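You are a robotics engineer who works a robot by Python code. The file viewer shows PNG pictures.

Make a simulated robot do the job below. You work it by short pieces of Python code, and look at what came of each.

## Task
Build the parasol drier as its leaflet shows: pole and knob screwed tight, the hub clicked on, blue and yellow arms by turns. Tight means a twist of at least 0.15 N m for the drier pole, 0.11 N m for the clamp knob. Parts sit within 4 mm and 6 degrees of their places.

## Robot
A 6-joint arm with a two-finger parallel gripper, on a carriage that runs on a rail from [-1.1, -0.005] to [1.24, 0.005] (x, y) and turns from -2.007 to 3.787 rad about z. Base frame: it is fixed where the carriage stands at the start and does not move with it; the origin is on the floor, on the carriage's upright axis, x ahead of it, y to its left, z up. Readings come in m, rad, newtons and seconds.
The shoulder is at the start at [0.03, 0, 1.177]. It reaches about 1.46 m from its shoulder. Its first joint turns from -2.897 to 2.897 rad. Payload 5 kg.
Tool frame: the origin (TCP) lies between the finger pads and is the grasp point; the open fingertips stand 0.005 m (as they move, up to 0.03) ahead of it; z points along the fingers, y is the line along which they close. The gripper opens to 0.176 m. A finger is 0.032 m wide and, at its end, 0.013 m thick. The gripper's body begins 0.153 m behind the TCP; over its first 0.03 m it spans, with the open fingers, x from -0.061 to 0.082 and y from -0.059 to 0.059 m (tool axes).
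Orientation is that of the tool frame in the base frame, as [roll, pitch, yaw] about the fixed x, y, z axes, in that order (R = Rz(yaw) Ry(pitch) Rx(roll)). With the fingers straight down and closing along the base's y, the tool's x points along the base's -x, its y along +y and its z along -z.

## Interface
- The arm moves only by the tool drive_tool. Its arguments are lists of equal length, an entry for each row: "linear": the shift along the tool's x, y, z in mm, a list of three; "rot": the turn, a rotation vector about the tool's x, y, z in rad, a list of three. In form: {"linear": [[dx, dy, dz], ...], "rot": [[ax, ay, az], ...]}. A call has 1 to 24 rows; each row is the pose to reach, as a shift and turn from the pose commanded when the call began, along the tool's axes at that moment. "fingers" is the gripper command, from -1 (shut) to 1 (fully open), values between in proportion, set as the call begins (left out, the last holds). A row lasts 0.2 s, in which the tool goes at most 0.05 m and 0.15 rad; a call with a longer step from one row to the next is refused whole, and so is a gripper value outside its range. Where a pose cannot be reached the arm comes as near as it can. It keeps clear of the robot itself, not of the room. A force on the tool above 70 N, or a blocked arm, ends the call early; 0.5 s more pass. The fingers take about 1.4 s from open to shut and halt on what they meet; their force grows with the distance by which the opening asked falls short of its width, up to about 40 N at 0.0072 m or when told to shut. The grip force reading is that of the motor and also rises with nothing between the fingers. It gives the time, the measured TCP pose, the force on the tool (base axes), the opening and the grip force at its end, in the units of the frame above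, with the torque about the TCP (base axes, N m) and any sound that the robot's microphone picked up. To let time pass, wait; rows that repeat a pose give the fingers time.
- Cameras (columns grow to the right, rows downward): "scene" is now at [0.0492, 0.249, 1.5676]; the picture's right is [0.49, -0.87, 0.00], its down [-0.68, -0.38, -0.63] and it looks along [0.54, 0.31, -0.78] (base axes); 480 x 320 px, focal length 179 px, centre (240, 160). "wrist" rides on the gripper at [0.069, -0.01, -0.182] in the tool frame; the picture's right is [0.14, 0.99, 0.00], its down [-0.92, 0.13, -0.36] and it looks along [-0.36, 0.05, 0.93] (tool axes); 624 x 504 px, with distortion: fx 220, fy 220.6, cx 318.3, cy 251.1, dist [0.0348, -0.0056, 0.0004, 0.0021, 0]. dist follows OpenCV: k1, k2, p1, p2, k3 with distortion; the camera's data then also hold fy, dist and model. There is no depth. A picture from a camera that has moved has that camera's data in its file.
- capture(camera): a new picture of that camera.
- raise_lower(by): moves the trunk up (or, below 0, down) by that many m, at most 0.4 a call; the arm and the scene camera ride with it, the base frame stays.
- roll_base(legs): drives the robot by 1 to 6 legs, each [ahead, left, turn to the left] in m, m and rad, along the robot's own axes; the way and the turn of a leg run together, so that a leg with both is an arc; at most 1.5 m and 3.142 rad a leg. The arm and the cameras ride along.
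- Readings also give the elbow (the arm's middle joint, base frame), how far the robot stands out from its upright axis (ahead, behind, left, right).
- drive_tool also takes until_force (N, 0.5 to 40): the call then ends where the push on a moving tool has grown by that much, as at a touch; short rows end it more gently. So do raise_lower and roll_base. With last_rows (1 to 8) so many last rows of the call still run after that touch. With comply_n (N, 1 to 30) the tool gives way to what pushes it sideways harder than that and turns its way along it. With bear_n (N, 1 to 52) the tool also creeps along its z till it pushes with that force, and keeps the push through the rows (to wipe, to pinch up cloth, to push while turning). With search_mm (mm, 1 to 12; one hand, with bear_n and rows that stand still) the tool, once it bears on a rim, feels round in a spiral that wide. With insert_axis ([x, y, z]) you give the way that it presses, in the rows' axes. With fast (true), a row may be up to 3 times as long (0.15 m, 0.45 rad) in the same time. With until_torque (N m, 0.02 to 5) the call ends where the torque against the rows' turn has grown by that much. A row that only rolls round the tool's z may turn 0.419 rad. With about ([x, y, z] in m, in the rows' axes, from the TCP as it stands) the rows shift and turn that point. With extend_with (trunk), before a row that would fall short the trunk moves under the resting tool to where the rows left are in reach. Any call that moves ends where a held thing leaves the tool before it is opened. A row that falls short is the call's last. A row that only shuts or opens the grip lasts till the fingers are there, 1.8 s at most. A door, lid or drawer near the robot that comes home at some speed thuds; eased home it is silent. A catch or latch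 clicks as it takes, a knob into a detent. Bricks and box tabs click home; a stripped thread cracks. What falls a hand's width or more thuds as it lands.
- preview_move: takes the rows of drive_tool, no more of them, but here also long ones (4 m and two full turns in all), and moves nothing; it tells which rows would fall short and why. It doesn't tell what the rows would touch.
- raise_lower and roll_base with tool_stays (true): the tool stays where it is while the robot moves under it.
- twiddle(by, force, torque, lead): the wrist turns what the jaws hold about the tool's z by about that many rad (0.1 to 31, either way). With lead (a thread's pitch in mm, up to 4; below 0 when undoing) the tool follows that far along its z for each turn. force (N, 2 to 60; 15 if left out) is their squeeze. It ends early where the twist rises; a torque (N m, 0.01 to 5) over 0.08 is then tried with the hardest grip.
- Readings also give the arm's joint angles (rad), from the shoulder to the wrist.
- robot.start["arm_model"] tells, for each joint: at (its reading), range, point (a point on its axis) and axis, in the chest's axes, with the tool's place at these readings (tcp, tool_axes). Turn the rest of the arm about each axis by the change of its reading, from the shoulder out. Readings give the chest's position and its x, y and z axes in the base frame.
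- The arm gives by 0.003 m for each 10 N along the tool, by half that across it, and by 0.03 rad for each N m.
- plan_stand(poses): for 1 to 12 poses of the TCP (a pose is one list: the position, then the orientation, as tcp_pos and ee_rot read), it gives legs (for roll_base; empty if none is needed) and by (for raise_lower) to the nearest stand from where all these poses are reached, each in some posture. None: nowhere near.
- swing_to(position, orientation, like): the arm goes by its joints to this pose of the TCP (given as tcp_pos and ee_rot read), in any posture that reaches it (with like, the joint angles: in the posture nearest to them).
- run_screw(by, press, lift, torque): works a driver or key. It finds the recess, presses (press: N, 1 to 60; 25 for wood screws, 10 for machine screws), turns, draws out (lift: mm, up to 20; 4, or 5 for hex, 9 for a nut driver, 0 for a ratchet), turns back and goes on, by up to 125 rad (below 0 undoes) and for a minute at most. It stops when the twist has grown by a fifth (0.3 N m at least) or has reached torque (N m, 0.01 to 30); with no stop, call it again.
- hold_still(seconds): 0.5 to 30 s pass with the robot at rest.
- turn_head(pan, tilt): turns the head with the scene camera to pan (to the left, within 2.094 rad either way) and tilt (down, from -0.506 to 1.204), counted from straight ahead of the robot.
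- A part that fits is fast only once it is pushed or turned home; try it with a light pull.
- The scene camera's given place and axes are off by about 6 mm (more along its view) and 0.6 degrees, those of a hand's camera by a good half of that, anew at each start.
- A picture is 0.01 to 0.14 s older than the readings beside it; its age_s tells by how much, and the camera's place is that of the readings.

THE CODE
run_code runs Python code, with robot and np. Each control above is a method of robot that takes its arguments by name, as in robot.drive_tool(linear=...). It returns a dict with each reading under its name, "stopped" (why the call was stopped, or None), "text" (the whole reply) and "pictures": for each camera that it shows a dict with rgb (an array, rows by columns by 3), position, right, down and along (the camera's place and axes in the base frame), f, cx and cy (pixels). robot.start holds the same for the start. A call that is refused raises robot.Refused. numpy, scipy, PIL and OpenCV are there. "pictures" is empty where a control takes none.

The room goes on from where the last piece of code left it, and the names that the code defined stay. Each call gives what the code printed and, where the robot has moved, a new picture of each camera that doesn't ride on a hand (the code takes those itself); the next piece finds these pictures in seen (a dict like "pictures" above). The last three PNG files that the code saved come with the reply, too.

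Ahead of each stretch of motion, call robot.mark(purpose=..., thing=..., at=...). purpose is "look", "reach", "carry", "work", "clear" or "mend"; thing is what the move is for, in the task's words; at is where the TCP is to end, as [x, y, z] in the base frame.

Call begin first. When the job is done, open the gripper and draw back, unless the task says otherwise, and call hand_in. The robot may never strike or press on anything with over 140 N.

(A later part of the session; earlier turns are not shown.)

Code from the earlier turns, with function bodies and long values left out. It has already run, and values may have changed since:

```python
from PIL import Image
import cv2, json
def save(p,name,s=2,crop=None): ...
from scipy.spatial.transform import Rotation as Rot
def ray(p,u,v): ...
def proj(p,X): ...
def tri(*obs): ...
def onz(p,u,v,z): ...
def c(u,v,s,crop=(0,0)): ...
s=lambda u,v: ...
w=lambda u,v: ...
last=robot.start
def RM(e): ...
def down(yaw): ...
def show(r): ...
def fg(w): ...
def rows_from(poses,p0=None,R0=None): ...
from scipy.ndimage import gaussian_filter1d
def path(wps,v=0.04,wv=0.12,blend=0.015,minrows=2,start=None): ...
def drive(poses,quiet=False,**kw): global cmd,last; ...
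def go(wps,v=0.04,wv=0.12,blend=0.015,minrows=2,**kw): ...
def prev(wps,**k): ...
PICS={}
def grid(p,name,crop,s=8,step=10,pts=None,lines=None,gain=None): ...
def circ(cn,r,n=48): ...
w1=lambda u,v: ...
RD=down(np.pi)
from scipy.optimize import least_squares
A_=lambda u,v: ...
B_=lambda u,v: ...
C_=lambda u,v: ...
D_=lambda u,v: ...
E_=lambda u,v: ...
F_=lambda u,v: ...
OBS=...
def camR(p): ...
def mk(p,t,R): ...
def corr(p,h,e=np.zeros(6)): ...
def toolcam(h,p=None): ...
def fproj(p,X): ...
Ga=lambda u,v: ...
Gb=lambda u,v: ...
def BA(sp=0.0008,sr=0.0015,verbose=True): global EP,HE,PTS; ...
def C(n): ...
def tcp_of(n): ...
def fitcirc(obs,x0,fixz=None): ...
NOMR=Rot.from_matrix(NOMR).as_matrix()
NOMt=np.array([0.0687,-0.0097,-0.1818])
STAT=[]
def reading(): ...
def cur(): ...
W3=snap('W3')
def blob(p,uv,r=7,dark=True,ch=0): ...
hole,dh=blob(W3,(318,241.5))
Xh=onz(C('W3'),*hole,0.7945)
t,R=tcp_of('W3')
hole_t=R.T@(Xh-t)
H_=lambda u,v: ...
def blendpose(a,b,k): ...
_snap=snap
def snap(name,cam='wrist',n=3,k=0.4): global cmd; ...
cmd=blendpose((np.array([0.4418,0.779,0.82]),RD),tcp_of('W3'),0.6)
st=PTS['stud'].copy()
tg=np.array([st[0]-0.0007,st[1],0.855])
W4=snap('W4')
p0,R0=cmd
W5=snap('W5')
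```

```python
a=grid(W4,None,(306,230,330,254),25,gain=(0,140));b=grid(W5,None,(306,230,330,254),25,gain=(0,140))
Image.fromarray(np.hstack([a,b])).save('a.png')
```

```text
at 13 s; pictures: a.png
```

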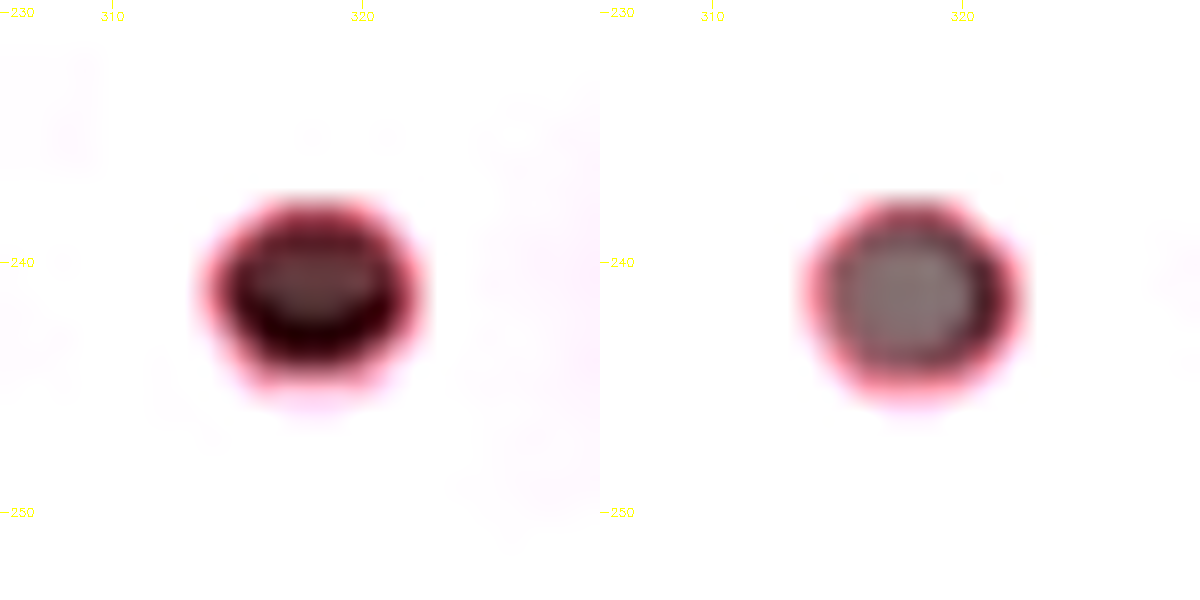

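```python
p0,R0=cmd
drive([(p0+[0,-0.0007,-d],R0) for d in (0.0005,0.003,0.006,0.009,0.012,0.015,0.018)],until_force=6)
W6=snap('W6');grid(W6,'a.png',(280,205,360,285),10,pts=fproj(C('W6'),st))
```

```text
{'clock': 15.0, 'tcp_pos': [0.5724, 0.4268, 0.8325], 'ee_rot': [3.139, 0.002, -3.133], 'force': [1.6, 0.4, 0.8], 'ft_torque': [-0.04, 0.0, 0.0], 'opening': 0.0998, 'grip_force': 23.0, 'joint angles': [-0.667, 0.798, 0.0, 2.019, 0.003, 0.321, 0.658], 'stopped': "stopped in row 7: the force on the tool changed by as much as was asked; the commanded pose now lies on the row's line, as far along as the tool got"}
  >> joints allow a turn about the tool's z of: [2.269, -3.665]
  >> stopped in row 7: the force on the tool changed by as much as was asked; the commanded pose now lies on the row's line, as far along as the tool got
W6 tcp [0.5727 0.4275 0.8343] z axis [ 0.0025  0.0031 -1.    ] yaw -3.1341
at 15 s; pictures: scene, a.png
```

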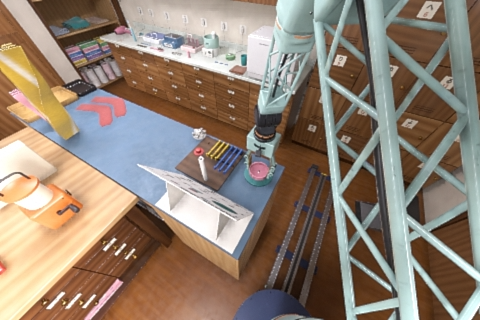

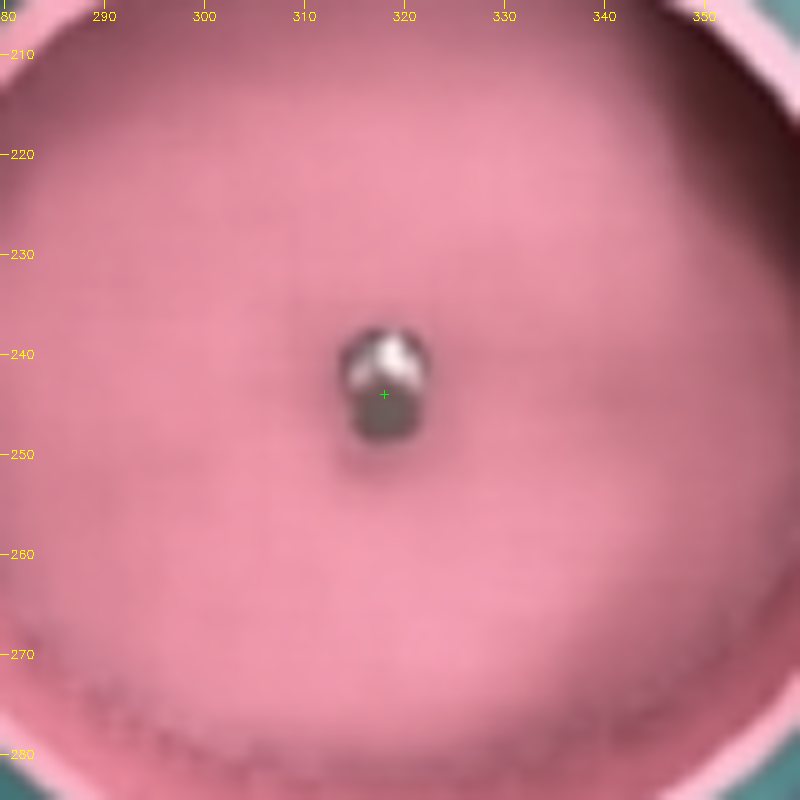

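```python
p0,R0=cmd
robot.mark(purpose='clear',thing='pink cup',at=(p0+[0,0,0.06]).tolist())
drive([(p0,R0)]*2+path([(p0+[0,0,0.06],RD)],start=cmd),fingers=fg(0.125))
W7=snap('W7')
pole=np.array([0.4088,0.6464])
robot.mark(purpose='reach',thing='drier pole',at=[pole[0],pole[1],0.94])
go([([0.47,0.565,1.015],RD),([pole[0],pole[1],1.015],RD)],fingers=fg(0.05))
W8=snap('W8')
grid(W7,'a.png',(230,130,600,370),4,pts=fproj(C('W7'),np.array(list(PTS.values()))))
grid(W8,'b.png',(120,150,480,370),4,pts=fproj(C('W8'),np.array(list(PTS.values()))))
```

```text
{'clock': 17.1, 'tcp_pos': [0.5707, 0.4271, 0.8952], 'ee_rot': [3.138, -0.001, 3.141], 'force': [0.2, 1.1, -0.3], 'ft_torque': [-0.03, 0.03, -0.01], 'opening': 0.1248, 'grip_force': 0.0, 'joint angles': [-0.667, 0.712, 0.0, 2.012, 0.005, 0.419, 0.665], 'stopped': None}
  >> joints allow a turn about the tool's z of: [2.269, -3.665]
W7 tcp [0.5721 0.4281 0.8941] z axis [-0.0025 -0.0001 -1.    ] yaw 3.1402 ('err', array([-0.0006,  0.0006, -0.0002]), array([-0.0001,  0.0025, -0.0014]))
{'clock': 19.5, 'tcp_pos': [0.4097, 0.6475, 1.0131], 'ee_rot': [-3.135, 0.0, 3.137], 'force': [0.2, -0.5, -1.0], 'ft_torque': [0.01, 0.05, -0.03], 'opening': 0.0505, 'grip_force': 0.1, 'joint angles': [-1.042, 0.623, 0.0, 1.822, -0.005, 0.703, 1.051], 'stopped': None}
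  >> joints allow a turn about the tool's z of: [1.92, -4.014]
W8 tcp [0.4098 0.6474 1.0125] z axis [-0.0005 -0.0065 -1.    ] yaw 3.1367 ('err', array([ 0.001 ,  0.001 , -0.0025]), array([-0.0065,  0.0005, -0.0049]))
at 19 s; pictures: scene, a.png, b.png
```

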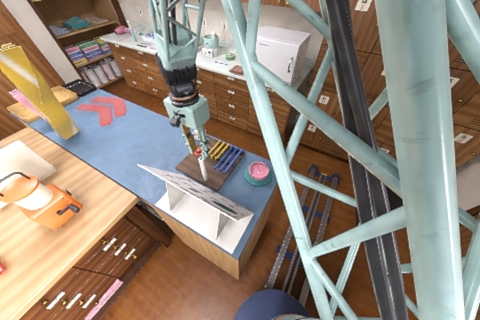

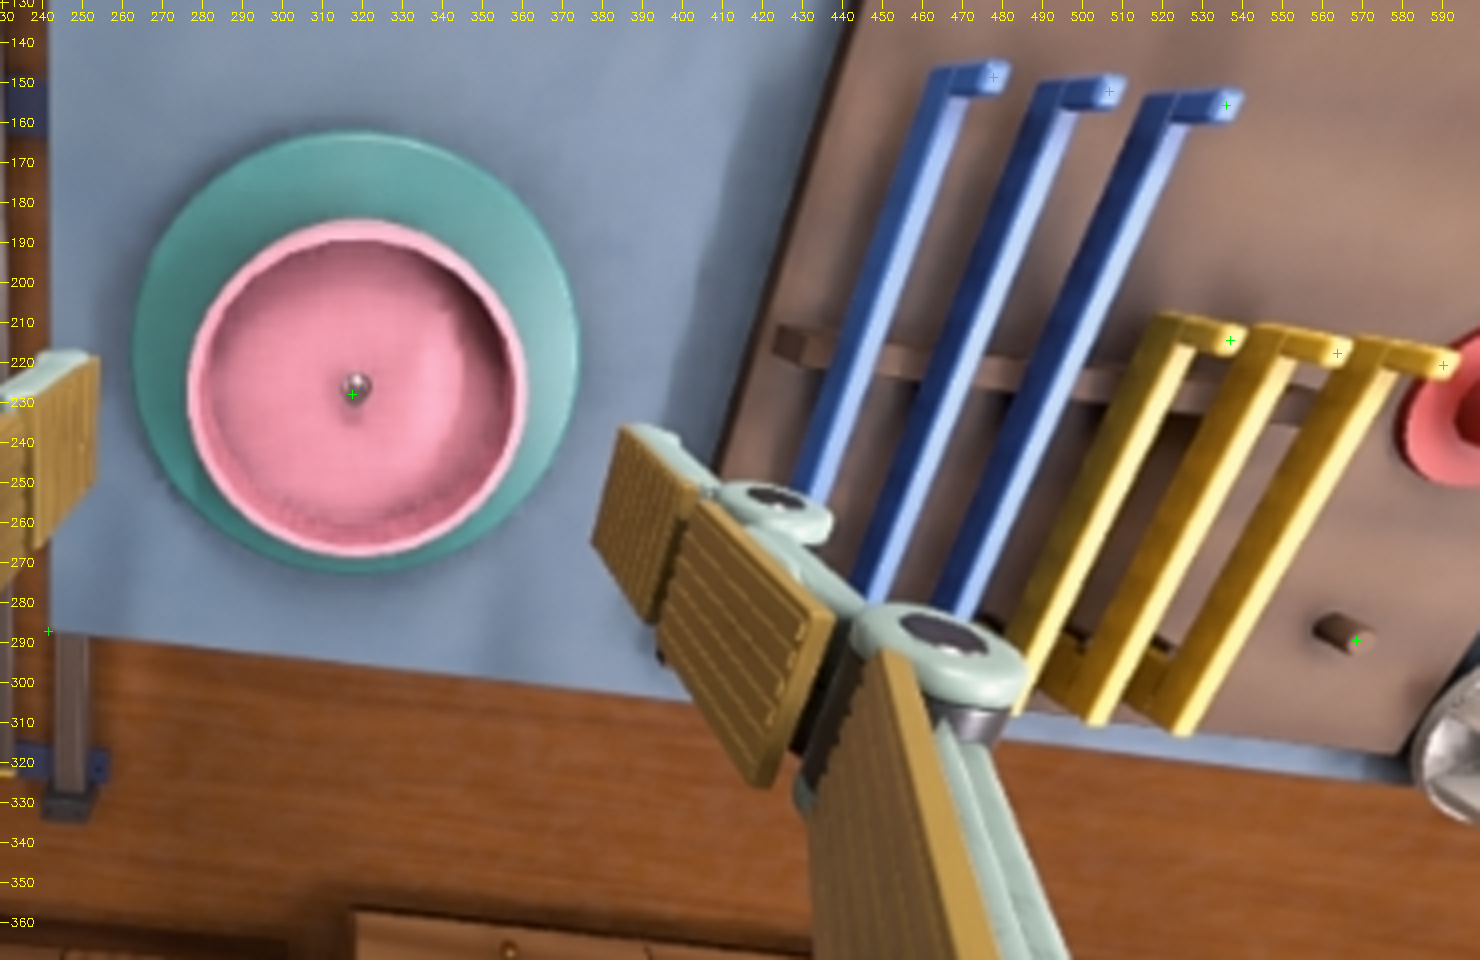

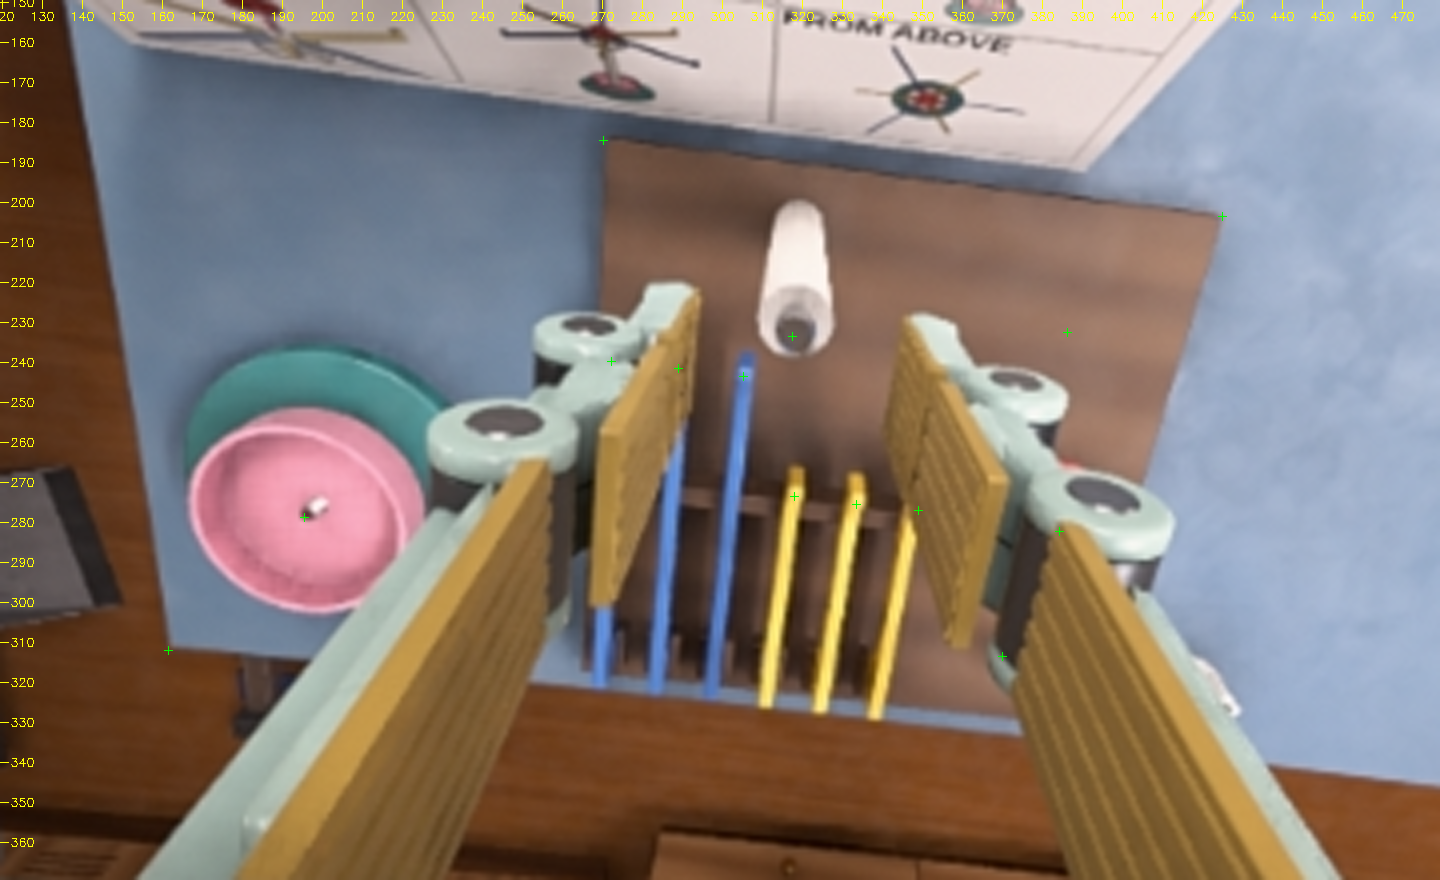

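```python
def patches(n,keys=None,name='a.png',r=9,s=12,cols=6):
    keys=keys or list(PTS);ims=[];global PATCH
    PATCH=globals().get('PATCH',{})
    for k in keys:
        u,v=fproj(C(n),PTS[k])[0]
        if not(r<u<623-r and r<v<372): continue
        u0,v0=int(round(u))-r,int(round(v))-r
        im=grid(PICS[n],None,(u0,v0,u0+2*r+1,v0+2*r+1),s,step=10000,pts=[(u,v)]);cv2.putText(im,k,(4,16),0,0.55,(255,255,255),1)
        i=len(ims);PATCH[n,k]=(u0,v0,s,(i%cols)*(2*r+1)*s,(i//cols)*(2*r+1)*s);ims.append(im)
    while len(ims)%cols: ims.append(0*ims[0])
    Image.fromarray(np.vstack([np.hstack(ims[i:i+cols]) for i in range(0,len(ims),cols)])).save(name)
def addobs(n,**kw):
    for k,(x,y) in kw.items():
        u0,v0,s,ox,oy=PATCH[n,k];OBS.setdefault(k,{})[n]=c(x-ox,y-oy,s,(u0,v0))
patches('W7',name='a.png');patches('W8',['stud','tabc','tray1','tray2','poletop','b3','y1','y2'],name='b.png');patches('W6',name='c.png')
print(np.mean(STAT,0),np.std(STAT,0))
```

```text
[ 0.0686 -0.0096 -0.182   0.0012 -0.0001  0.0006] [0.001  0.0009 0.0011 0.0015 0.0011 0.0008]
at 19 s; pictures: a.png, b.png, c.png
```

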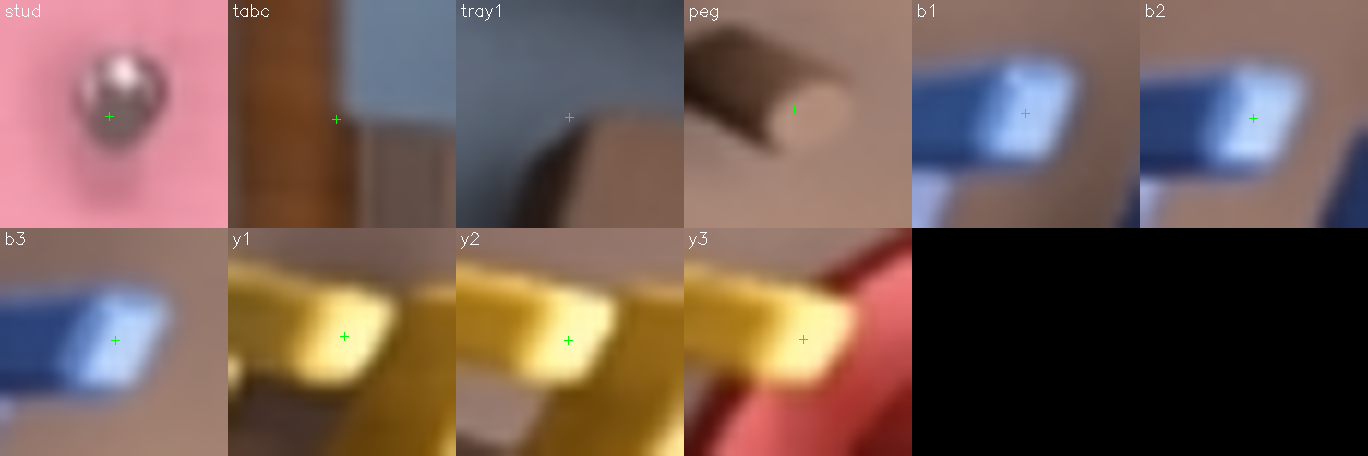

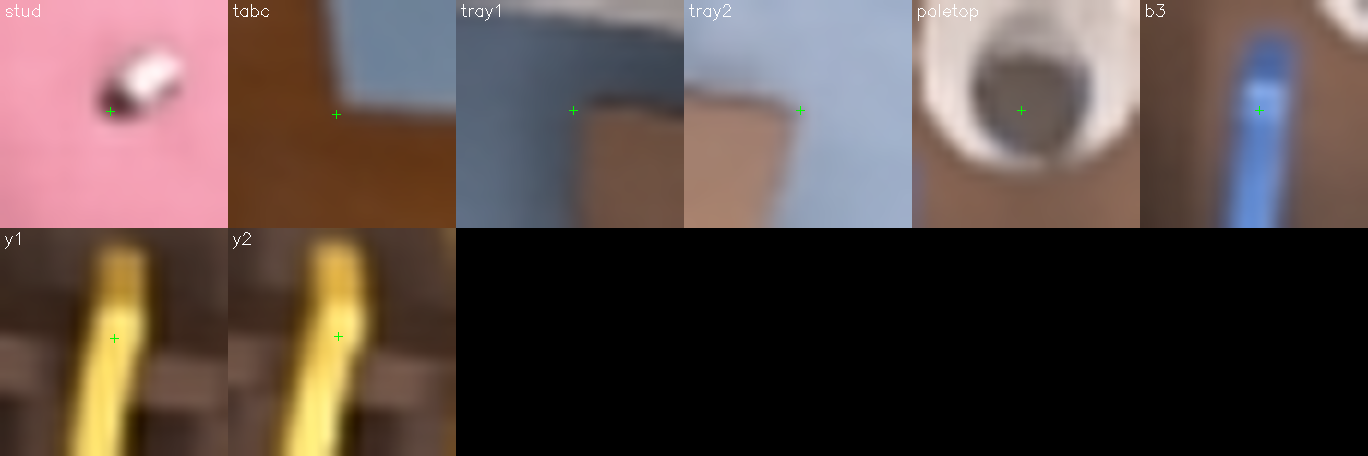

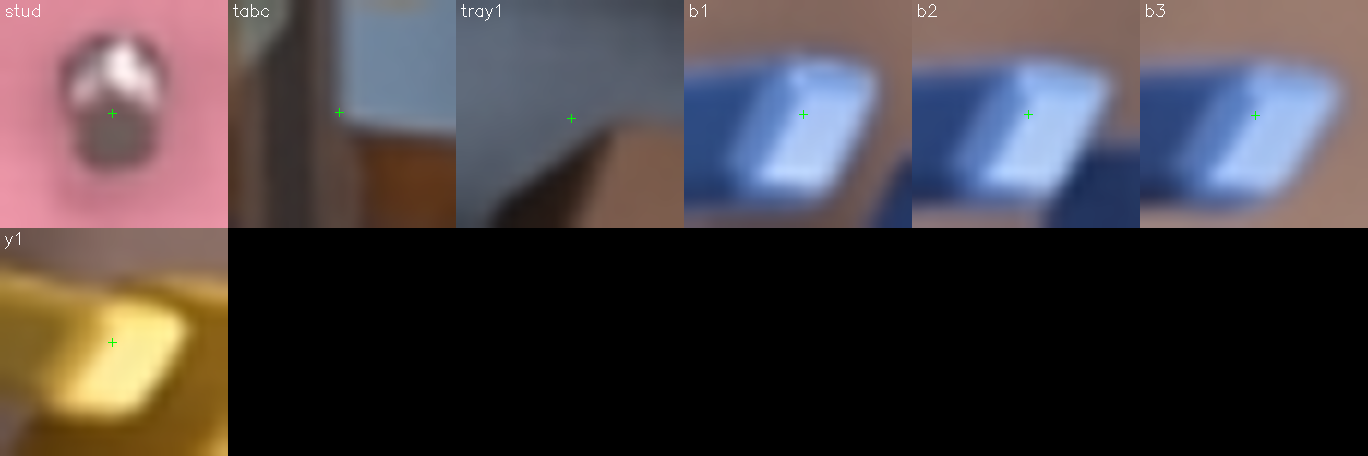

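```python
addobs('W7',stud=(117,122),tabc=(342,118),tray1=(589,113),peg=(811,116),b1=(1033,108),b2=(1261,117),b3=(127,339),y1=(354,337),y2=(577,337),y3=(817,337))
addobs('W8',stud=(118,104),tabc=(341,103),tray1=(582,105),tray2=(799,106),poletop=(1027,106),b3=(1263,103),y1=(120,329),y2=(340,328))
addobs('W6',stud=(114,134),tabc=(339,122),tray1=(612,124),b1=(820,127),b2=(1047,127),b3=(1275,127),y1=(133,358))
def fuse(p):
    if 'raw' not in p: p['raw']=(np.array(p['position']),camR(p))
    R=p['raw'][1]@NOMR.T;t,R=blendpose((p['raw'][0]-R@NOMt,R),p['tcp'],0.5)
    p['position']=t+R@NOMt;p['right'],p['down'],p['along']=(R@NOMR).T
for n,p in PICS.items():
    if n[0]=='W': fuse(p)
def cur():
    p=robot.capture(camera='wrist')['pictures']['wrist'];R=camR(p)@NOMR.T
    return blendpose((p['position']-R@NOMt,R),reading(),0.5)
def snap(name,cam='wrist',n=3,k=0.3):
    global cmd
    ps=[robot.capture(camera=cam)['pictures'][cam] for i in range(n)]
    p=dict(ps[-1]);p['rgb']=np.mean([q['rgb'] for q in ps],0).round().astype(np.uint8);p['tcp']=reading();p['opening']=last['opening'];p['q']=last['joint angles'];p['chest']=last['chest position'];PICS[name]=p
    if cam=='wrist':
        t,R=p['tcp'];STAT.append(np.r_[R.T@(p['position']-t),Rot.from_matrix(R.T@camR(p)@NOMR.T).as_rotvec()]);fuse(p)
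        a=tcp_of(name)
        print(name,'tcp',a[0],'z axis',a[1][:2,2],'yaw',round(np.arctan2(a[1][1,0],a[1][0,0]),4), '' if cmd is None else ('err',a[0]-cmd[0],Rot.from_matrix(a[1]@cmd[1].T).as_rotvec()))
        cmd=a if cmd is None else blendpose(cmd,a,k)
    return p
BA(0.0006,0.001)
for n in ('W2','W3','W6','W7','W8'): print(n,tcp_of(n)[0])
print(cmd)
```

```text
cost 26.85280891199799 105 h [ 0.0016 -0.0007 -0.0029 -0.001  -0.0079  0.0065] sd [0.0003 0.0009 0.0011 0.0022 0.0013 0.001 ]
F [[ 0.0157  0.0649  0.0189]
 [ 0.0157  0.0712 -0.0711]] cam in tool [ 0.0706 -0.0083 -0.1843]
W0 [-0.0002 -0.0002  0.0002  0.0004  0.0005  0.0005]
W1 [ 0.0001  0.0008  0.     -0.0001 -0.0004  0.0005]
W2 [ 0.0001  0.      0.0002  0.0005  0.0003 -0.0005]
W3 [ 0.     -0.0001 -0.0002  0.0002 -0.0005 -0.0003]
W6 [-0.0006 -0.     -0.0001  0.      0.0003  0.0002]
W7 [ 0.0005  0.0001 -0.0006 -0.0011  0.0003 -0.0008]
W8 [ 0.0001 -0.0004  0.0005 -0.0003 -0.0007  0.0004]
stud [0.5722 0.4273 0.8192] {'W0': [-0.1, -0.1], 'W1': [-0.1, 0.2], 'W2': [0.1, 0.3], 'W7': [-0.1, -0.1], 'W8': [-0.1, 0.1], 'W6': [0.2, -0.3]}
tabc [0.6915 0.3232 0.7797] {'W0': [-0.1, -0.1], 'W2': [0.0, -0.2], 'W7': [-0.0, 0.1], 'W8': [0.1, 0.2], 'W6': [-0.0, 0.1]}
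tray1 [0.3821 0.5565 0.7908] {'W1': [0.3, -0.4], 'W2': [0.1, 0.0], 'W3': [-0.0, 0.3], 'W7': [0.2, -0.0], 'W8': [-0.1, 0.1], 'W6': [-0.3, -0.2]}
tray2 [0.3806 0.836  0.7893] {'W0': [0.2, -0.0], 'W1': [-0.7, 0.1], 'W2': [0.2, -0.1], 'W3': [-0.1, 0.2], 'W8': [0.2, -0.1]}
cuphole [0.4408 0.7782 0.7951] {'W0': [-0.1, -0.2], 'W2': [0.1, 0.1]}
knobtop [0.5348 0.7916 0.8145] {'W0': [-0.0, -0.1], 'W2': [-0.0, 0.3], 'W3': [0.1, -0.2]}
peg [0.62   0.7842 0.8013] {'W0': [0.2, 0.0], 'W2': [-0.1, 0.1], 'W3': [0.1, 0.3], 'W7': [-0.2, -0.5]}
poletop [0.4089 0.6462 0.9636] {'W1': [0.0, -0.1], 'W2': [0.0, 0.2], 'W8': [-0.1, -0.2]}
b1 [0.4682 0.5729 0.835 ] {'W0': [-0.0, 0.1], 'W1': [0.2, 0.2], 'W2': [-0.2, -0.2], 'W3': [-0.0, -0.3], 'W7': [0.1, 0.3], 'W6': [-0.0, -0.0]}
b2 [0.4681 0.6017 0.8349] {'W0': [-0.1, 0.1], 'W1': [0.2, 0.3], 'W2': [-0.0, -0.2], 'W3': [-0.1, -0.2], 'W7': [0.1, 0.1], 'W6': [0.0, 0.1]}
b3 [0.4679 0.6305 0.835 ] {'W0': [-0.1, 0.1], 'W1': [0.1, 0.1], 'W2': [-0.1, -0.4], 'W3': [0.0, -0.1], 'W7': [-0.1, -0.0], 'W8': [-0.0, 0.0], 'W6': [0.2, 0.2]}
y1 [0.5227 0.6598 0.8349] {'W0': [0.0, 0.1], 'W1': [0.1, -0.1], 'W7': [0.0, -0.1], 'W8': [-0.1, 0.1], 'W6': [-0.0, 0.0]}
y2 [0.5228 0.6884 0.835 ] {'W0': [-0.1, -0.0], 'W1': [0.0, -0.0], 'W2': [-0.0, -0.2], 'W7': [0.1, 0.1], 'W8': [0.0, 0.1]}
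y3 [0.5224 0.7174 0.835 ] {'W0': [0.1, 0.0], 'W1': [-0.1, -0.2], 'W2': [-0.1, 0.1], 'W3': [0.1, -0.0], 'W7': [-0.0, 0.1]}
W2 [0.438  0.7836 0.9023]
W3 [0.4403 0.7795 0.8197]
W6 [0.5719 0.4271 0.8333]
W7 [0.5718 0.4274 0.894 ]
W8 [0.41   0.647  1.0133]
(array([0.4092, 0.6468, 1.014 ]), array([[-1.    ,  0.0019, -0.0002],
       [ 0.0019,  1.    , -0.0026],
       [ 0.0002, -0.0026, -1.    ]]))
at 19 s; pictures: none, as the robot has not moved
```

```python
pole=np.array([0.4087,0.6462])
go([([pole[0],pole[1],0.925],RD)],v=0.025,quiet=True)
drive([cmd]*2,fingers=fg(0.013))
W9=snap('W9')
grid(W9,'a.png',(250,180,390,320),7,lines=[fproj(C('W9'),circ([*pole,z],r)) for z,r in ((0.79,0.011),(0.952,0.011),(0.9636,0.005))])
```

```text
{'clock': 22.5, 'tcp_pos': [0.4078, 0.6462, 0.925], 'ee_rot': [-3.14, -0.003, 3.137], 'force': [0.7, 0.2, 0.7], 'ft_torque': [-0.03, 0.01, -0.01], 'opening': 0.0221, 'grip_force': 38.9, 'joint angles': [-1.04, 0.723, 0.0, 1.862, 0.005, 0.56, 1.04], 'stopped': None}
  >> mean force: [-0.08, -0.13, 0.02]
  >> joints allow a turn about the tool's z of: [1.92, -4.014]
W9 tcp [0.4077 0.6459 0.9253] z axis [-0.004  -0.0024] yaw 3.1376 ('err', array([-0.001 , -0.0003,  0.0003]), array([-0.0024,  0.004 , -0.004 ]))
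at 23 s; pictures: scene, a.png
```

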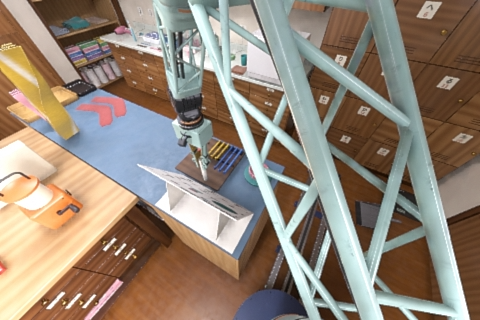

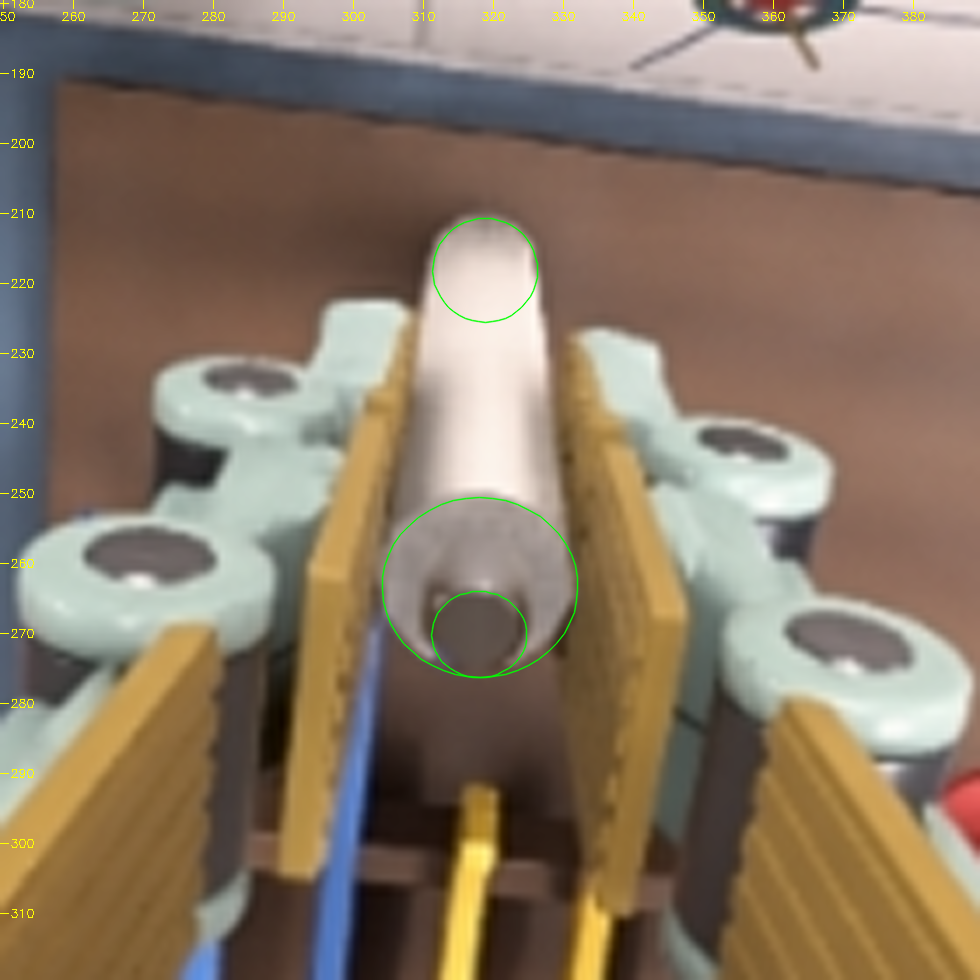

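```python
from scipy.ndimage import map_coordinates
def edge_along(p,uv,nrm,half=2.5):
    ts=np.arange(-half-1,half+1.01,0.25);im=p['rgb'].astype(float)
    pr=np.stack([map_coordinates(im[...,k],[uv[1]+ts*nrm[1],uv[0]+ts*nrm[0]],order=1) for k in range(3)],1)
    g=np.linalg.norm(gaussian_filter1d(pr,2,axis=0,order=1,mode='nearest'),axis=1)*4
    i=4+np.argmax(g[4:-4]);sl=slice(i-3,i+4);wt=np.clip(g[sl]-0.6*g[i],0,None)
    return uv+nrm*(wt@ts[sl])/wt.sum(),g[i]
def autocirc(p,cn,r,angs=range(0,360,6),half=2.5,fixr=False,thr=10):
    cn=np.array(cn,float);Q=[];UV=[]
    for a in np.radians(list(angs)):
        d=np.array([np.cos(a),np.sin(a),0]);tn=np.array([-d[1],d[0],0])
        uv,uv2=fproj(p,[cn+r*d,cn+r*d+1e-4*tn]);t=(uv2-uv)/np.linalg.norm(uv2-uv)
        e,g=edge_along(p,uv,np.array([t[1],-t[0]]),half)
        if g>thr: Q.append(onz(p,*e,cn[2])[:2]);UV.append(e)
    Q=np.array(Q)
    so=least_squares(lambda x:np.r_[np.linalg.norm(Q-x[:2],axis=1)-(r if fixr else x[2]),1e-3*(x[2]-r)],[cn[0],cn[1],r],loss='cauchy',f_scale=0.0003)
    return so.x,round(float(np.median(np.abs(so.fun))),5),np.array(UV)
st=PTS['stud'].copy()
print('base W7',autocirc(C('W7'),[*st[:2],0.79],0.075,range(60,300,5))[:2],'cup W7',autocirc(C('W7'),[*st[:2],0.829],0.05,range(-100,100,5))[:2],autocirc(C('W7'),[*st[:2],0.829],0.047,range(0,360,5),half=1.5)[:2])
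p0,R0=cmd
tg=np.array([st[0]-0.001,st[1],0.962])
robot.mark(purpose='carry',thing='drier pole',at=[tg[0],tg[1],0.95])
go([(p0+[0,0,0.10],R0),([tg[0],tg[1],1.025],RD),(tg,RD)],v=0.035)
W10=snap('W10')
t,R=tcp_of('W10');pb=t+R@[-0.001,0,0.135]
grid(W10,'a.png',(240,150,400,310),6,lines=[fproj(C('W10'),circ(pb,0.011)),fproj(C('W10'),circ([*st[:2],0.79],0.075))]);patches('W10',['tabc','tray1','b1','b2','b3','y1','y2','y3','peg','knobtop'],name='b.png')
```

```text
base W7 (array([0.572 , 0.4272, 0.074 ]), 0.00018) cup W7 (array([0.5716, 0.4279, 0.0496]), 7e-05) (array([0.5731, 0.4266, 0.0478]), 0.00037)
{'clock': 25.8, 'tcp_pos': [0.5704, 0.4275, 0.9626], 'ee_rot': [3.141, -0.002, 3.137], 'force': [0.5, -0.7, -0.3], 'ft_torque': [0.04, -0.01, 0.0], 'opening': 0.0221, 'grip_force': 38.9, 'joint angles': [-0.668, 0.62, 0.0, 1.995, 0.0, 0.527, 0.672], 'stopped': None}
  >> joints allow a turn about the tool's z of: [2.269, -3.665]
W10 tcp [0.5708 0.4273 0.962 ] z axis [-0.0011 -0.    ] yaw 3.138 ('err', array([-0.0004,  0.    , -0.    ]), array([-0.    ,  0.0011, -0.0036]))
at 26 s; pictures: scene, a.png, b.png
```

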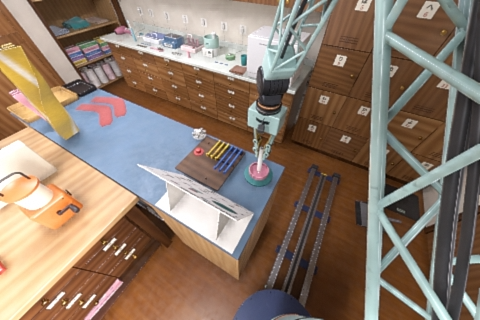

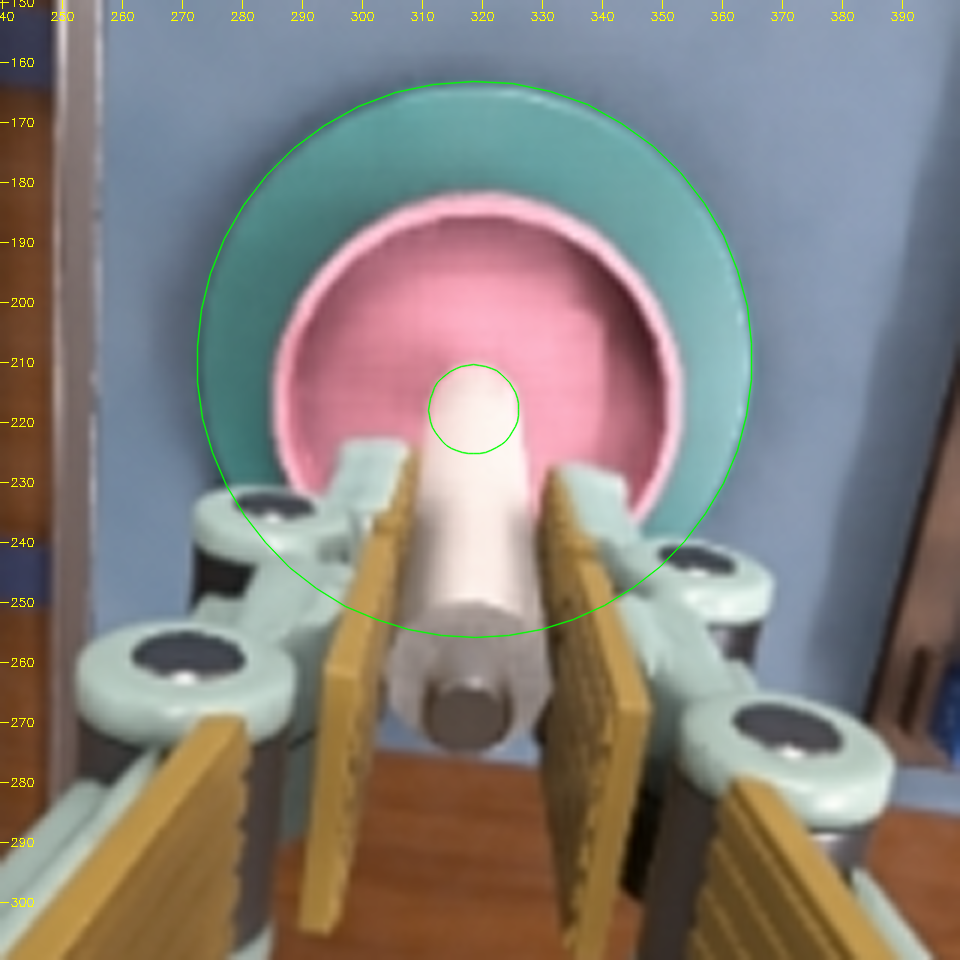

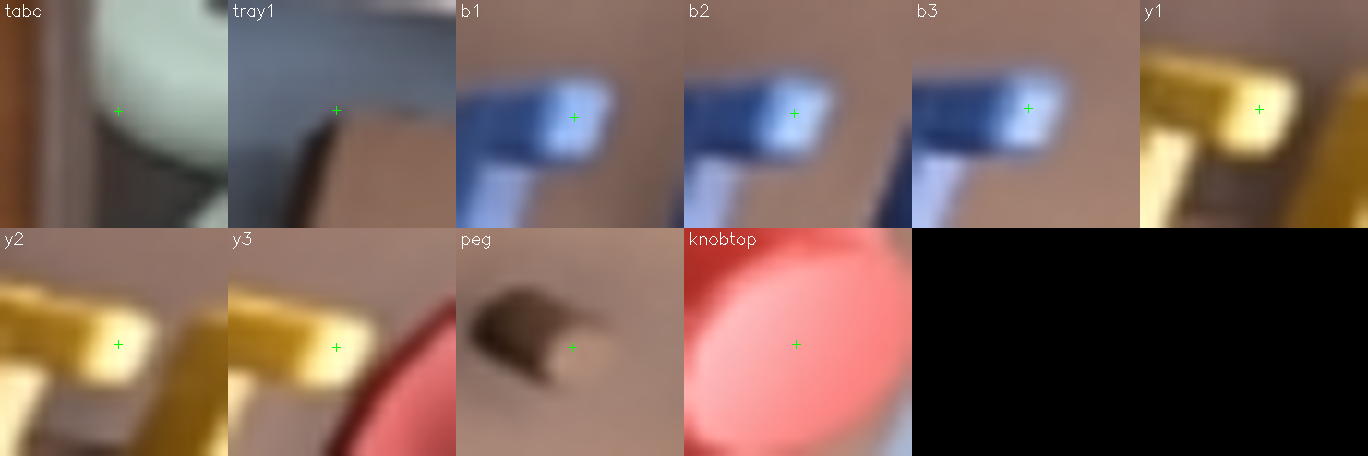

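```python
print('base',autocirc(C('W10'),[*st[:2],0.79],0.074,range(70,290,5))[:2],'cup',autocirc(C('W10'),[*st[:2],0.829],0.047,range(70,290,5),half=1.2)[:2])
print('W7 cup',autocirc(C('W7'),[*st[:2],0.829],0.047,range(70,290,5),half=1.2)[:2])
print('pole foot',pb,autocirc(C('W10'),pb,0.011,range(100,260,8),half=1.5,fixr=True,thr=4)[:2])
```

```text
base (array([0.5722, 0.4277, 0.074 ]), 0.00018) cup (array([0.5721, 0.4279, 0.0464]), 0.00019)
W7 cup (array([0.5716, 0.4278, 0.0462]), 0.00014)
pole foot [0.5717 0.4273 0.827 ] (array([0.5717, 0.4274, 0.011 ]), 9e-05)
at 26 s; pictures: none, as the robot has not moved
```

```python
p0,R0=cmd
drive([(p0+[0.0006,0.0003,-d],R0) for d in np.arange(1,10)*0.002],until_force=4)
W11=snap('W11');t,R=tcp_of('W11');pb=t+R@[-0.001,0,0.135]
print('base',autocirc(C('W11'),[*st[:2],0.79],0.074,range(70,290,5))[:2])
print('pole foot',pb,autocirc(C('W11'),pb,0.011,range(100,260,8),half=1.5,fixr=True,thr=4)[:2])
```

```text
{'clock': 28.0, 'tcp_pos': [0.5724, 0.4285, 0.9479], 'ee_rot': [3.141, -0.002, 3.137], 'force': [3.3, 0.6, -0.1], 'ft_torque': [-0.03, -0.02, 0.0], 'opening': 0.0221, 'grip_force': 39.2, 'joint angles': [-0.668, 0.639, 0.0, 1.997, -0.002, 0.504, 0.674], 'stopped': "stopped in row 9: the force on the tool changed by as much as was asked; the commanded pose now lies on the row's line, as far along as the tool got"}
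  >> joints allow a turn about the tool's z of: [2.269, -3.665]
  >> stopped in row 9: the force on the tool changed by as much as was asked; the commanded pose now lies on the row's line, as far along as the tool got
W11 tcp [0.572  0.4282 0.9486] z axis [-0.0009 -0.0005] yaw 3.1369 
base (array([0.5718, 0.428 , 0.0742]), 0.00015)
pole foot [0.5729 0.4281 0.8136] (array([0.5727, 0.4279, 0.011 ]), 0.00014)
at 28 s; pictures: scene
```

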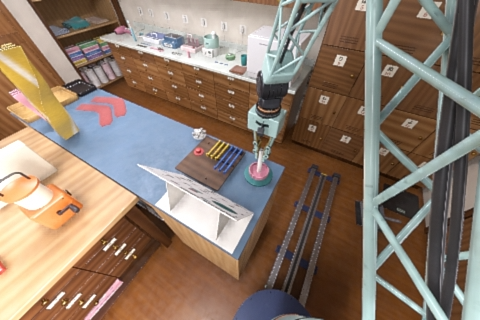

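```python
robot.mark(purpose='work',thing='drier pole',at=[0.572,0.4275,0.943])
angs=np.linspace(0,2.1,8)
last=robot.drive_tool(linear=[[0,0,0]]*len(angs),rot=[[0,0,float(a)] for a in angs],bear_n=4,until_torque=0.15);cmd=None;show(last)
W12=snap('W12');save(W12,'a.png',2)
```

```text
{'clock': 30.6, 'tcp_pos': [0.5725, 0.4287, 0.9475], 'ee_rot': [3.141, 0.0, 1.045], 'force': [3.2, 1.4, 3.9], 'ft_torque': [-0.01, 0.0, -0.01], 'opening': 0.0221, 'grip_force': 39.4, 'joint angles': [-0.668, 0.641, 0.0, 1.997, -0.002, 0.506, 2.766], 'stopped': None}
  >> joints allow a turn about the tool's z of: [0.175, -5.76]
W12 tcp [0.572  0.4284 0.9481] z axis [-0.0007 -0.0008] yaw 1.0438
at 31 s; pictures: scene, a.png
```

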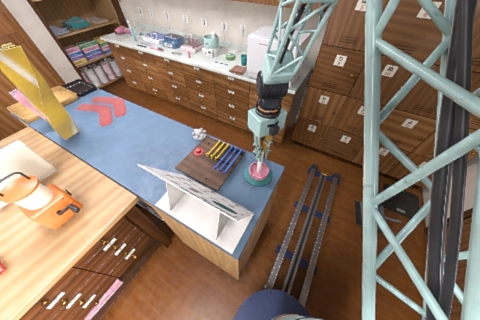

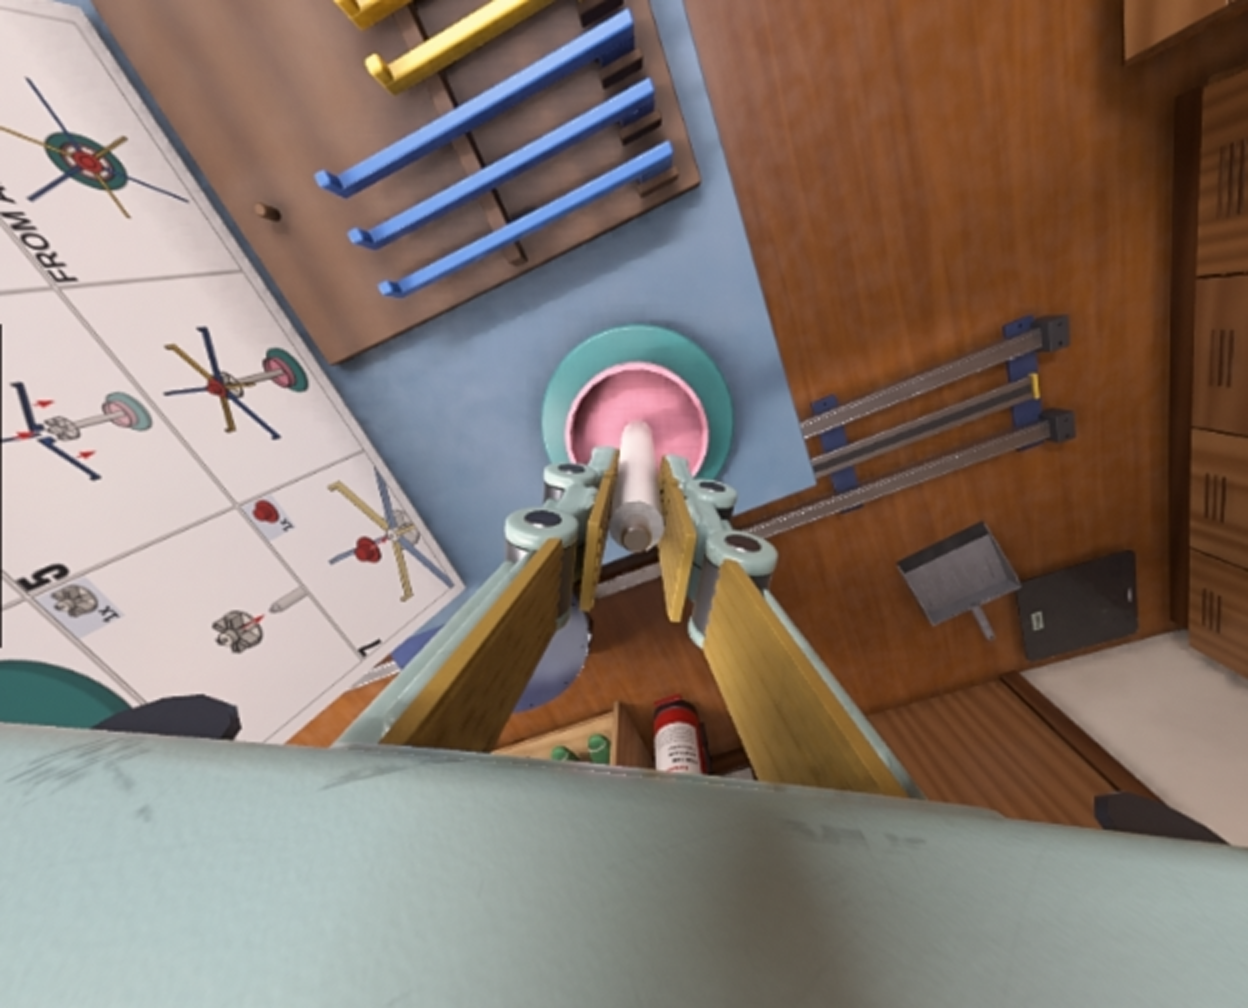

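```python
patches('W12',['tabc','tray1','b1','b2','b3','y1'],name='b.png')
last=robot.twiddle(by=25,force=20,torque=0.22,lead=1.5);cmd=None;show(last)
W13=snap('W13');save(W13,'a.png',2)
```

```text
{'clock': 87.2, 'tcp_pos': [0.5729, 0.4286, 0.9429], 'ee_rot': [-3.141, 0.018, 1.198], 'force': [0.2, -0.7, 0.1], 'ft_torque': [-0.01, 0.04, -0.03], 'opening': 0.032, 'grip_force': 0.0, 'joint angles': [-0.672, 0.651, 0.0, 1.988, -0.017, 0.518, 2.632], 'stopped': None}
  >> mean force: [0.31, 0.04, -0.25]
  >> fingers rolled: 21.817
  >> strokes: 8
W13 tcp [0.5724 0.4281 0.9429] z axis [-0.0071 -0.0162] yaw 1.1971
at 87 s; pictures: scene, b.png, a.png
```

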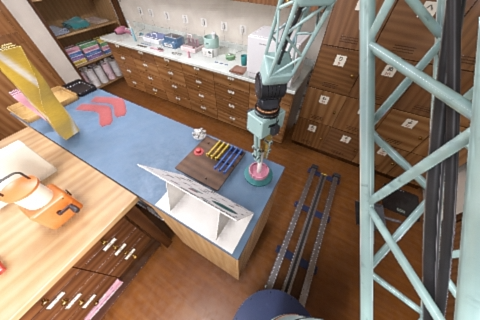

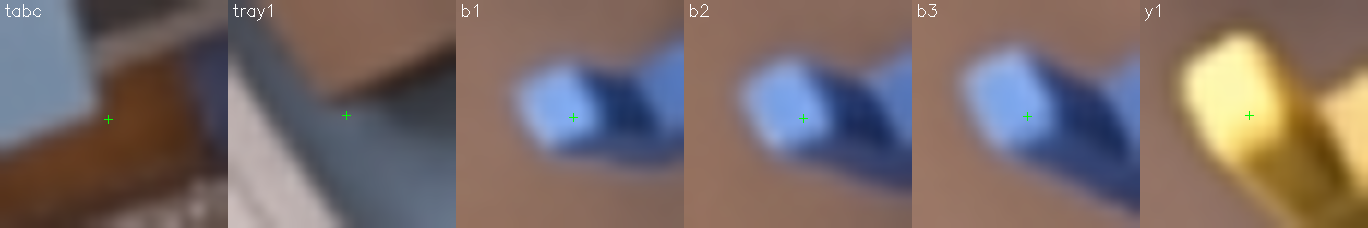

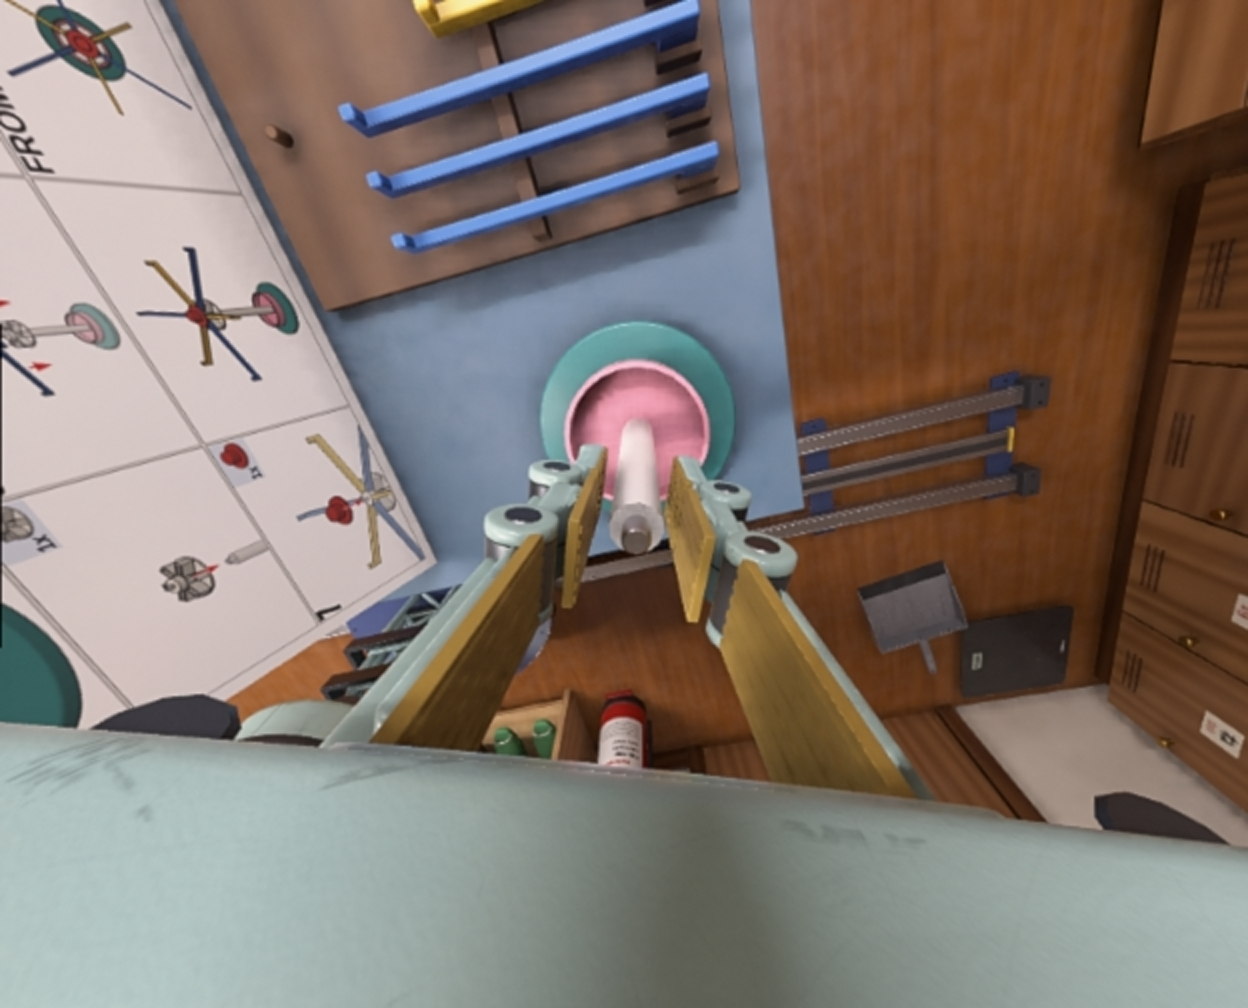

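```python
print(last['text'])
addobs('W12',tabc=(100,108),tray1=(322,101),b1=(557,106),b2=(786,104),b3=(1008,97),y1=(1232,95))
BA(0.0006,0.001,False);print(PTS['stud'],EP['W12'])
patches('W13',['tabc','tray1','b1','b2','b3'],name='b.png')
st=PTS['stud'].copy()
a=grid(W12,None,(290,200,350,285),11);b=grid(W13,None,(290,200,350,285),11,lines=[fproj(C('W13'),circ([*st[:2],z+0.0175],r)) for z,r in ((0.79,0.011),(0.952,0.011),(0.9636,0.005))])
Image.fromarray(np.hstack([a,b])).save('a.png')
S13=snap('S13','scene');grid(S13,'c.png',(230,120,300,200),12)
```

```text
clock: 87.2
tcp_pos: [0.5729, 0.4286, 0.9429]
ee_rot: [-3.141, 0.018, 1.198]
force: [0.2, -0.7, 0.1]
mean force: [0.31, 0.04, -0.25]
ft_torque: [-0.01, 0.04, -0.03]
opening: 0.032
grip_force: 0.0
joint angles: [-0.672, 0.651, 0.0, 1.988, -0.017, 0.518, 2.632]
elbow: [0.3672, 0.2673, 1.6667]
trunk travel left (down, up): [-0.144, 0.206]
robot x, y, heading: [-0.0037, -0.0009, 0.0]
stands out: [1.47, 1.331, 0.518, 0.247]
chest position: [0.0012, 0.0006, 1.1769]
chest axes: [[1.0, 0.0, 0.0], [0.0, 1.0, 0.0], [0.0, 0.0, 1.0]]
head pan, tilt: [0.513, 0.895]
fingers rolled: 21.817
strokes: 8
cost 31.547850337940808 117 h [ 0.0014 -0.0005 -0.0027 -0.0006 -0.0066  0.0068] sd [0.0002 0.0007 0.001  0.0016 0.0012 0.001 ]
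F [[ 0.0156  0.0647  0.0184]
 [ 0.0156  0.0709 -0.0714]] cam in tool [ 0.0703 -0.0085 -0.1841]
[0.5723 0.4276 0.8188] [ 0.0003 -0.0006 -0.0002 -0.0006 -0.0007  0.0003]
at 87 s; pictures: b.png, a.png, c.png
```

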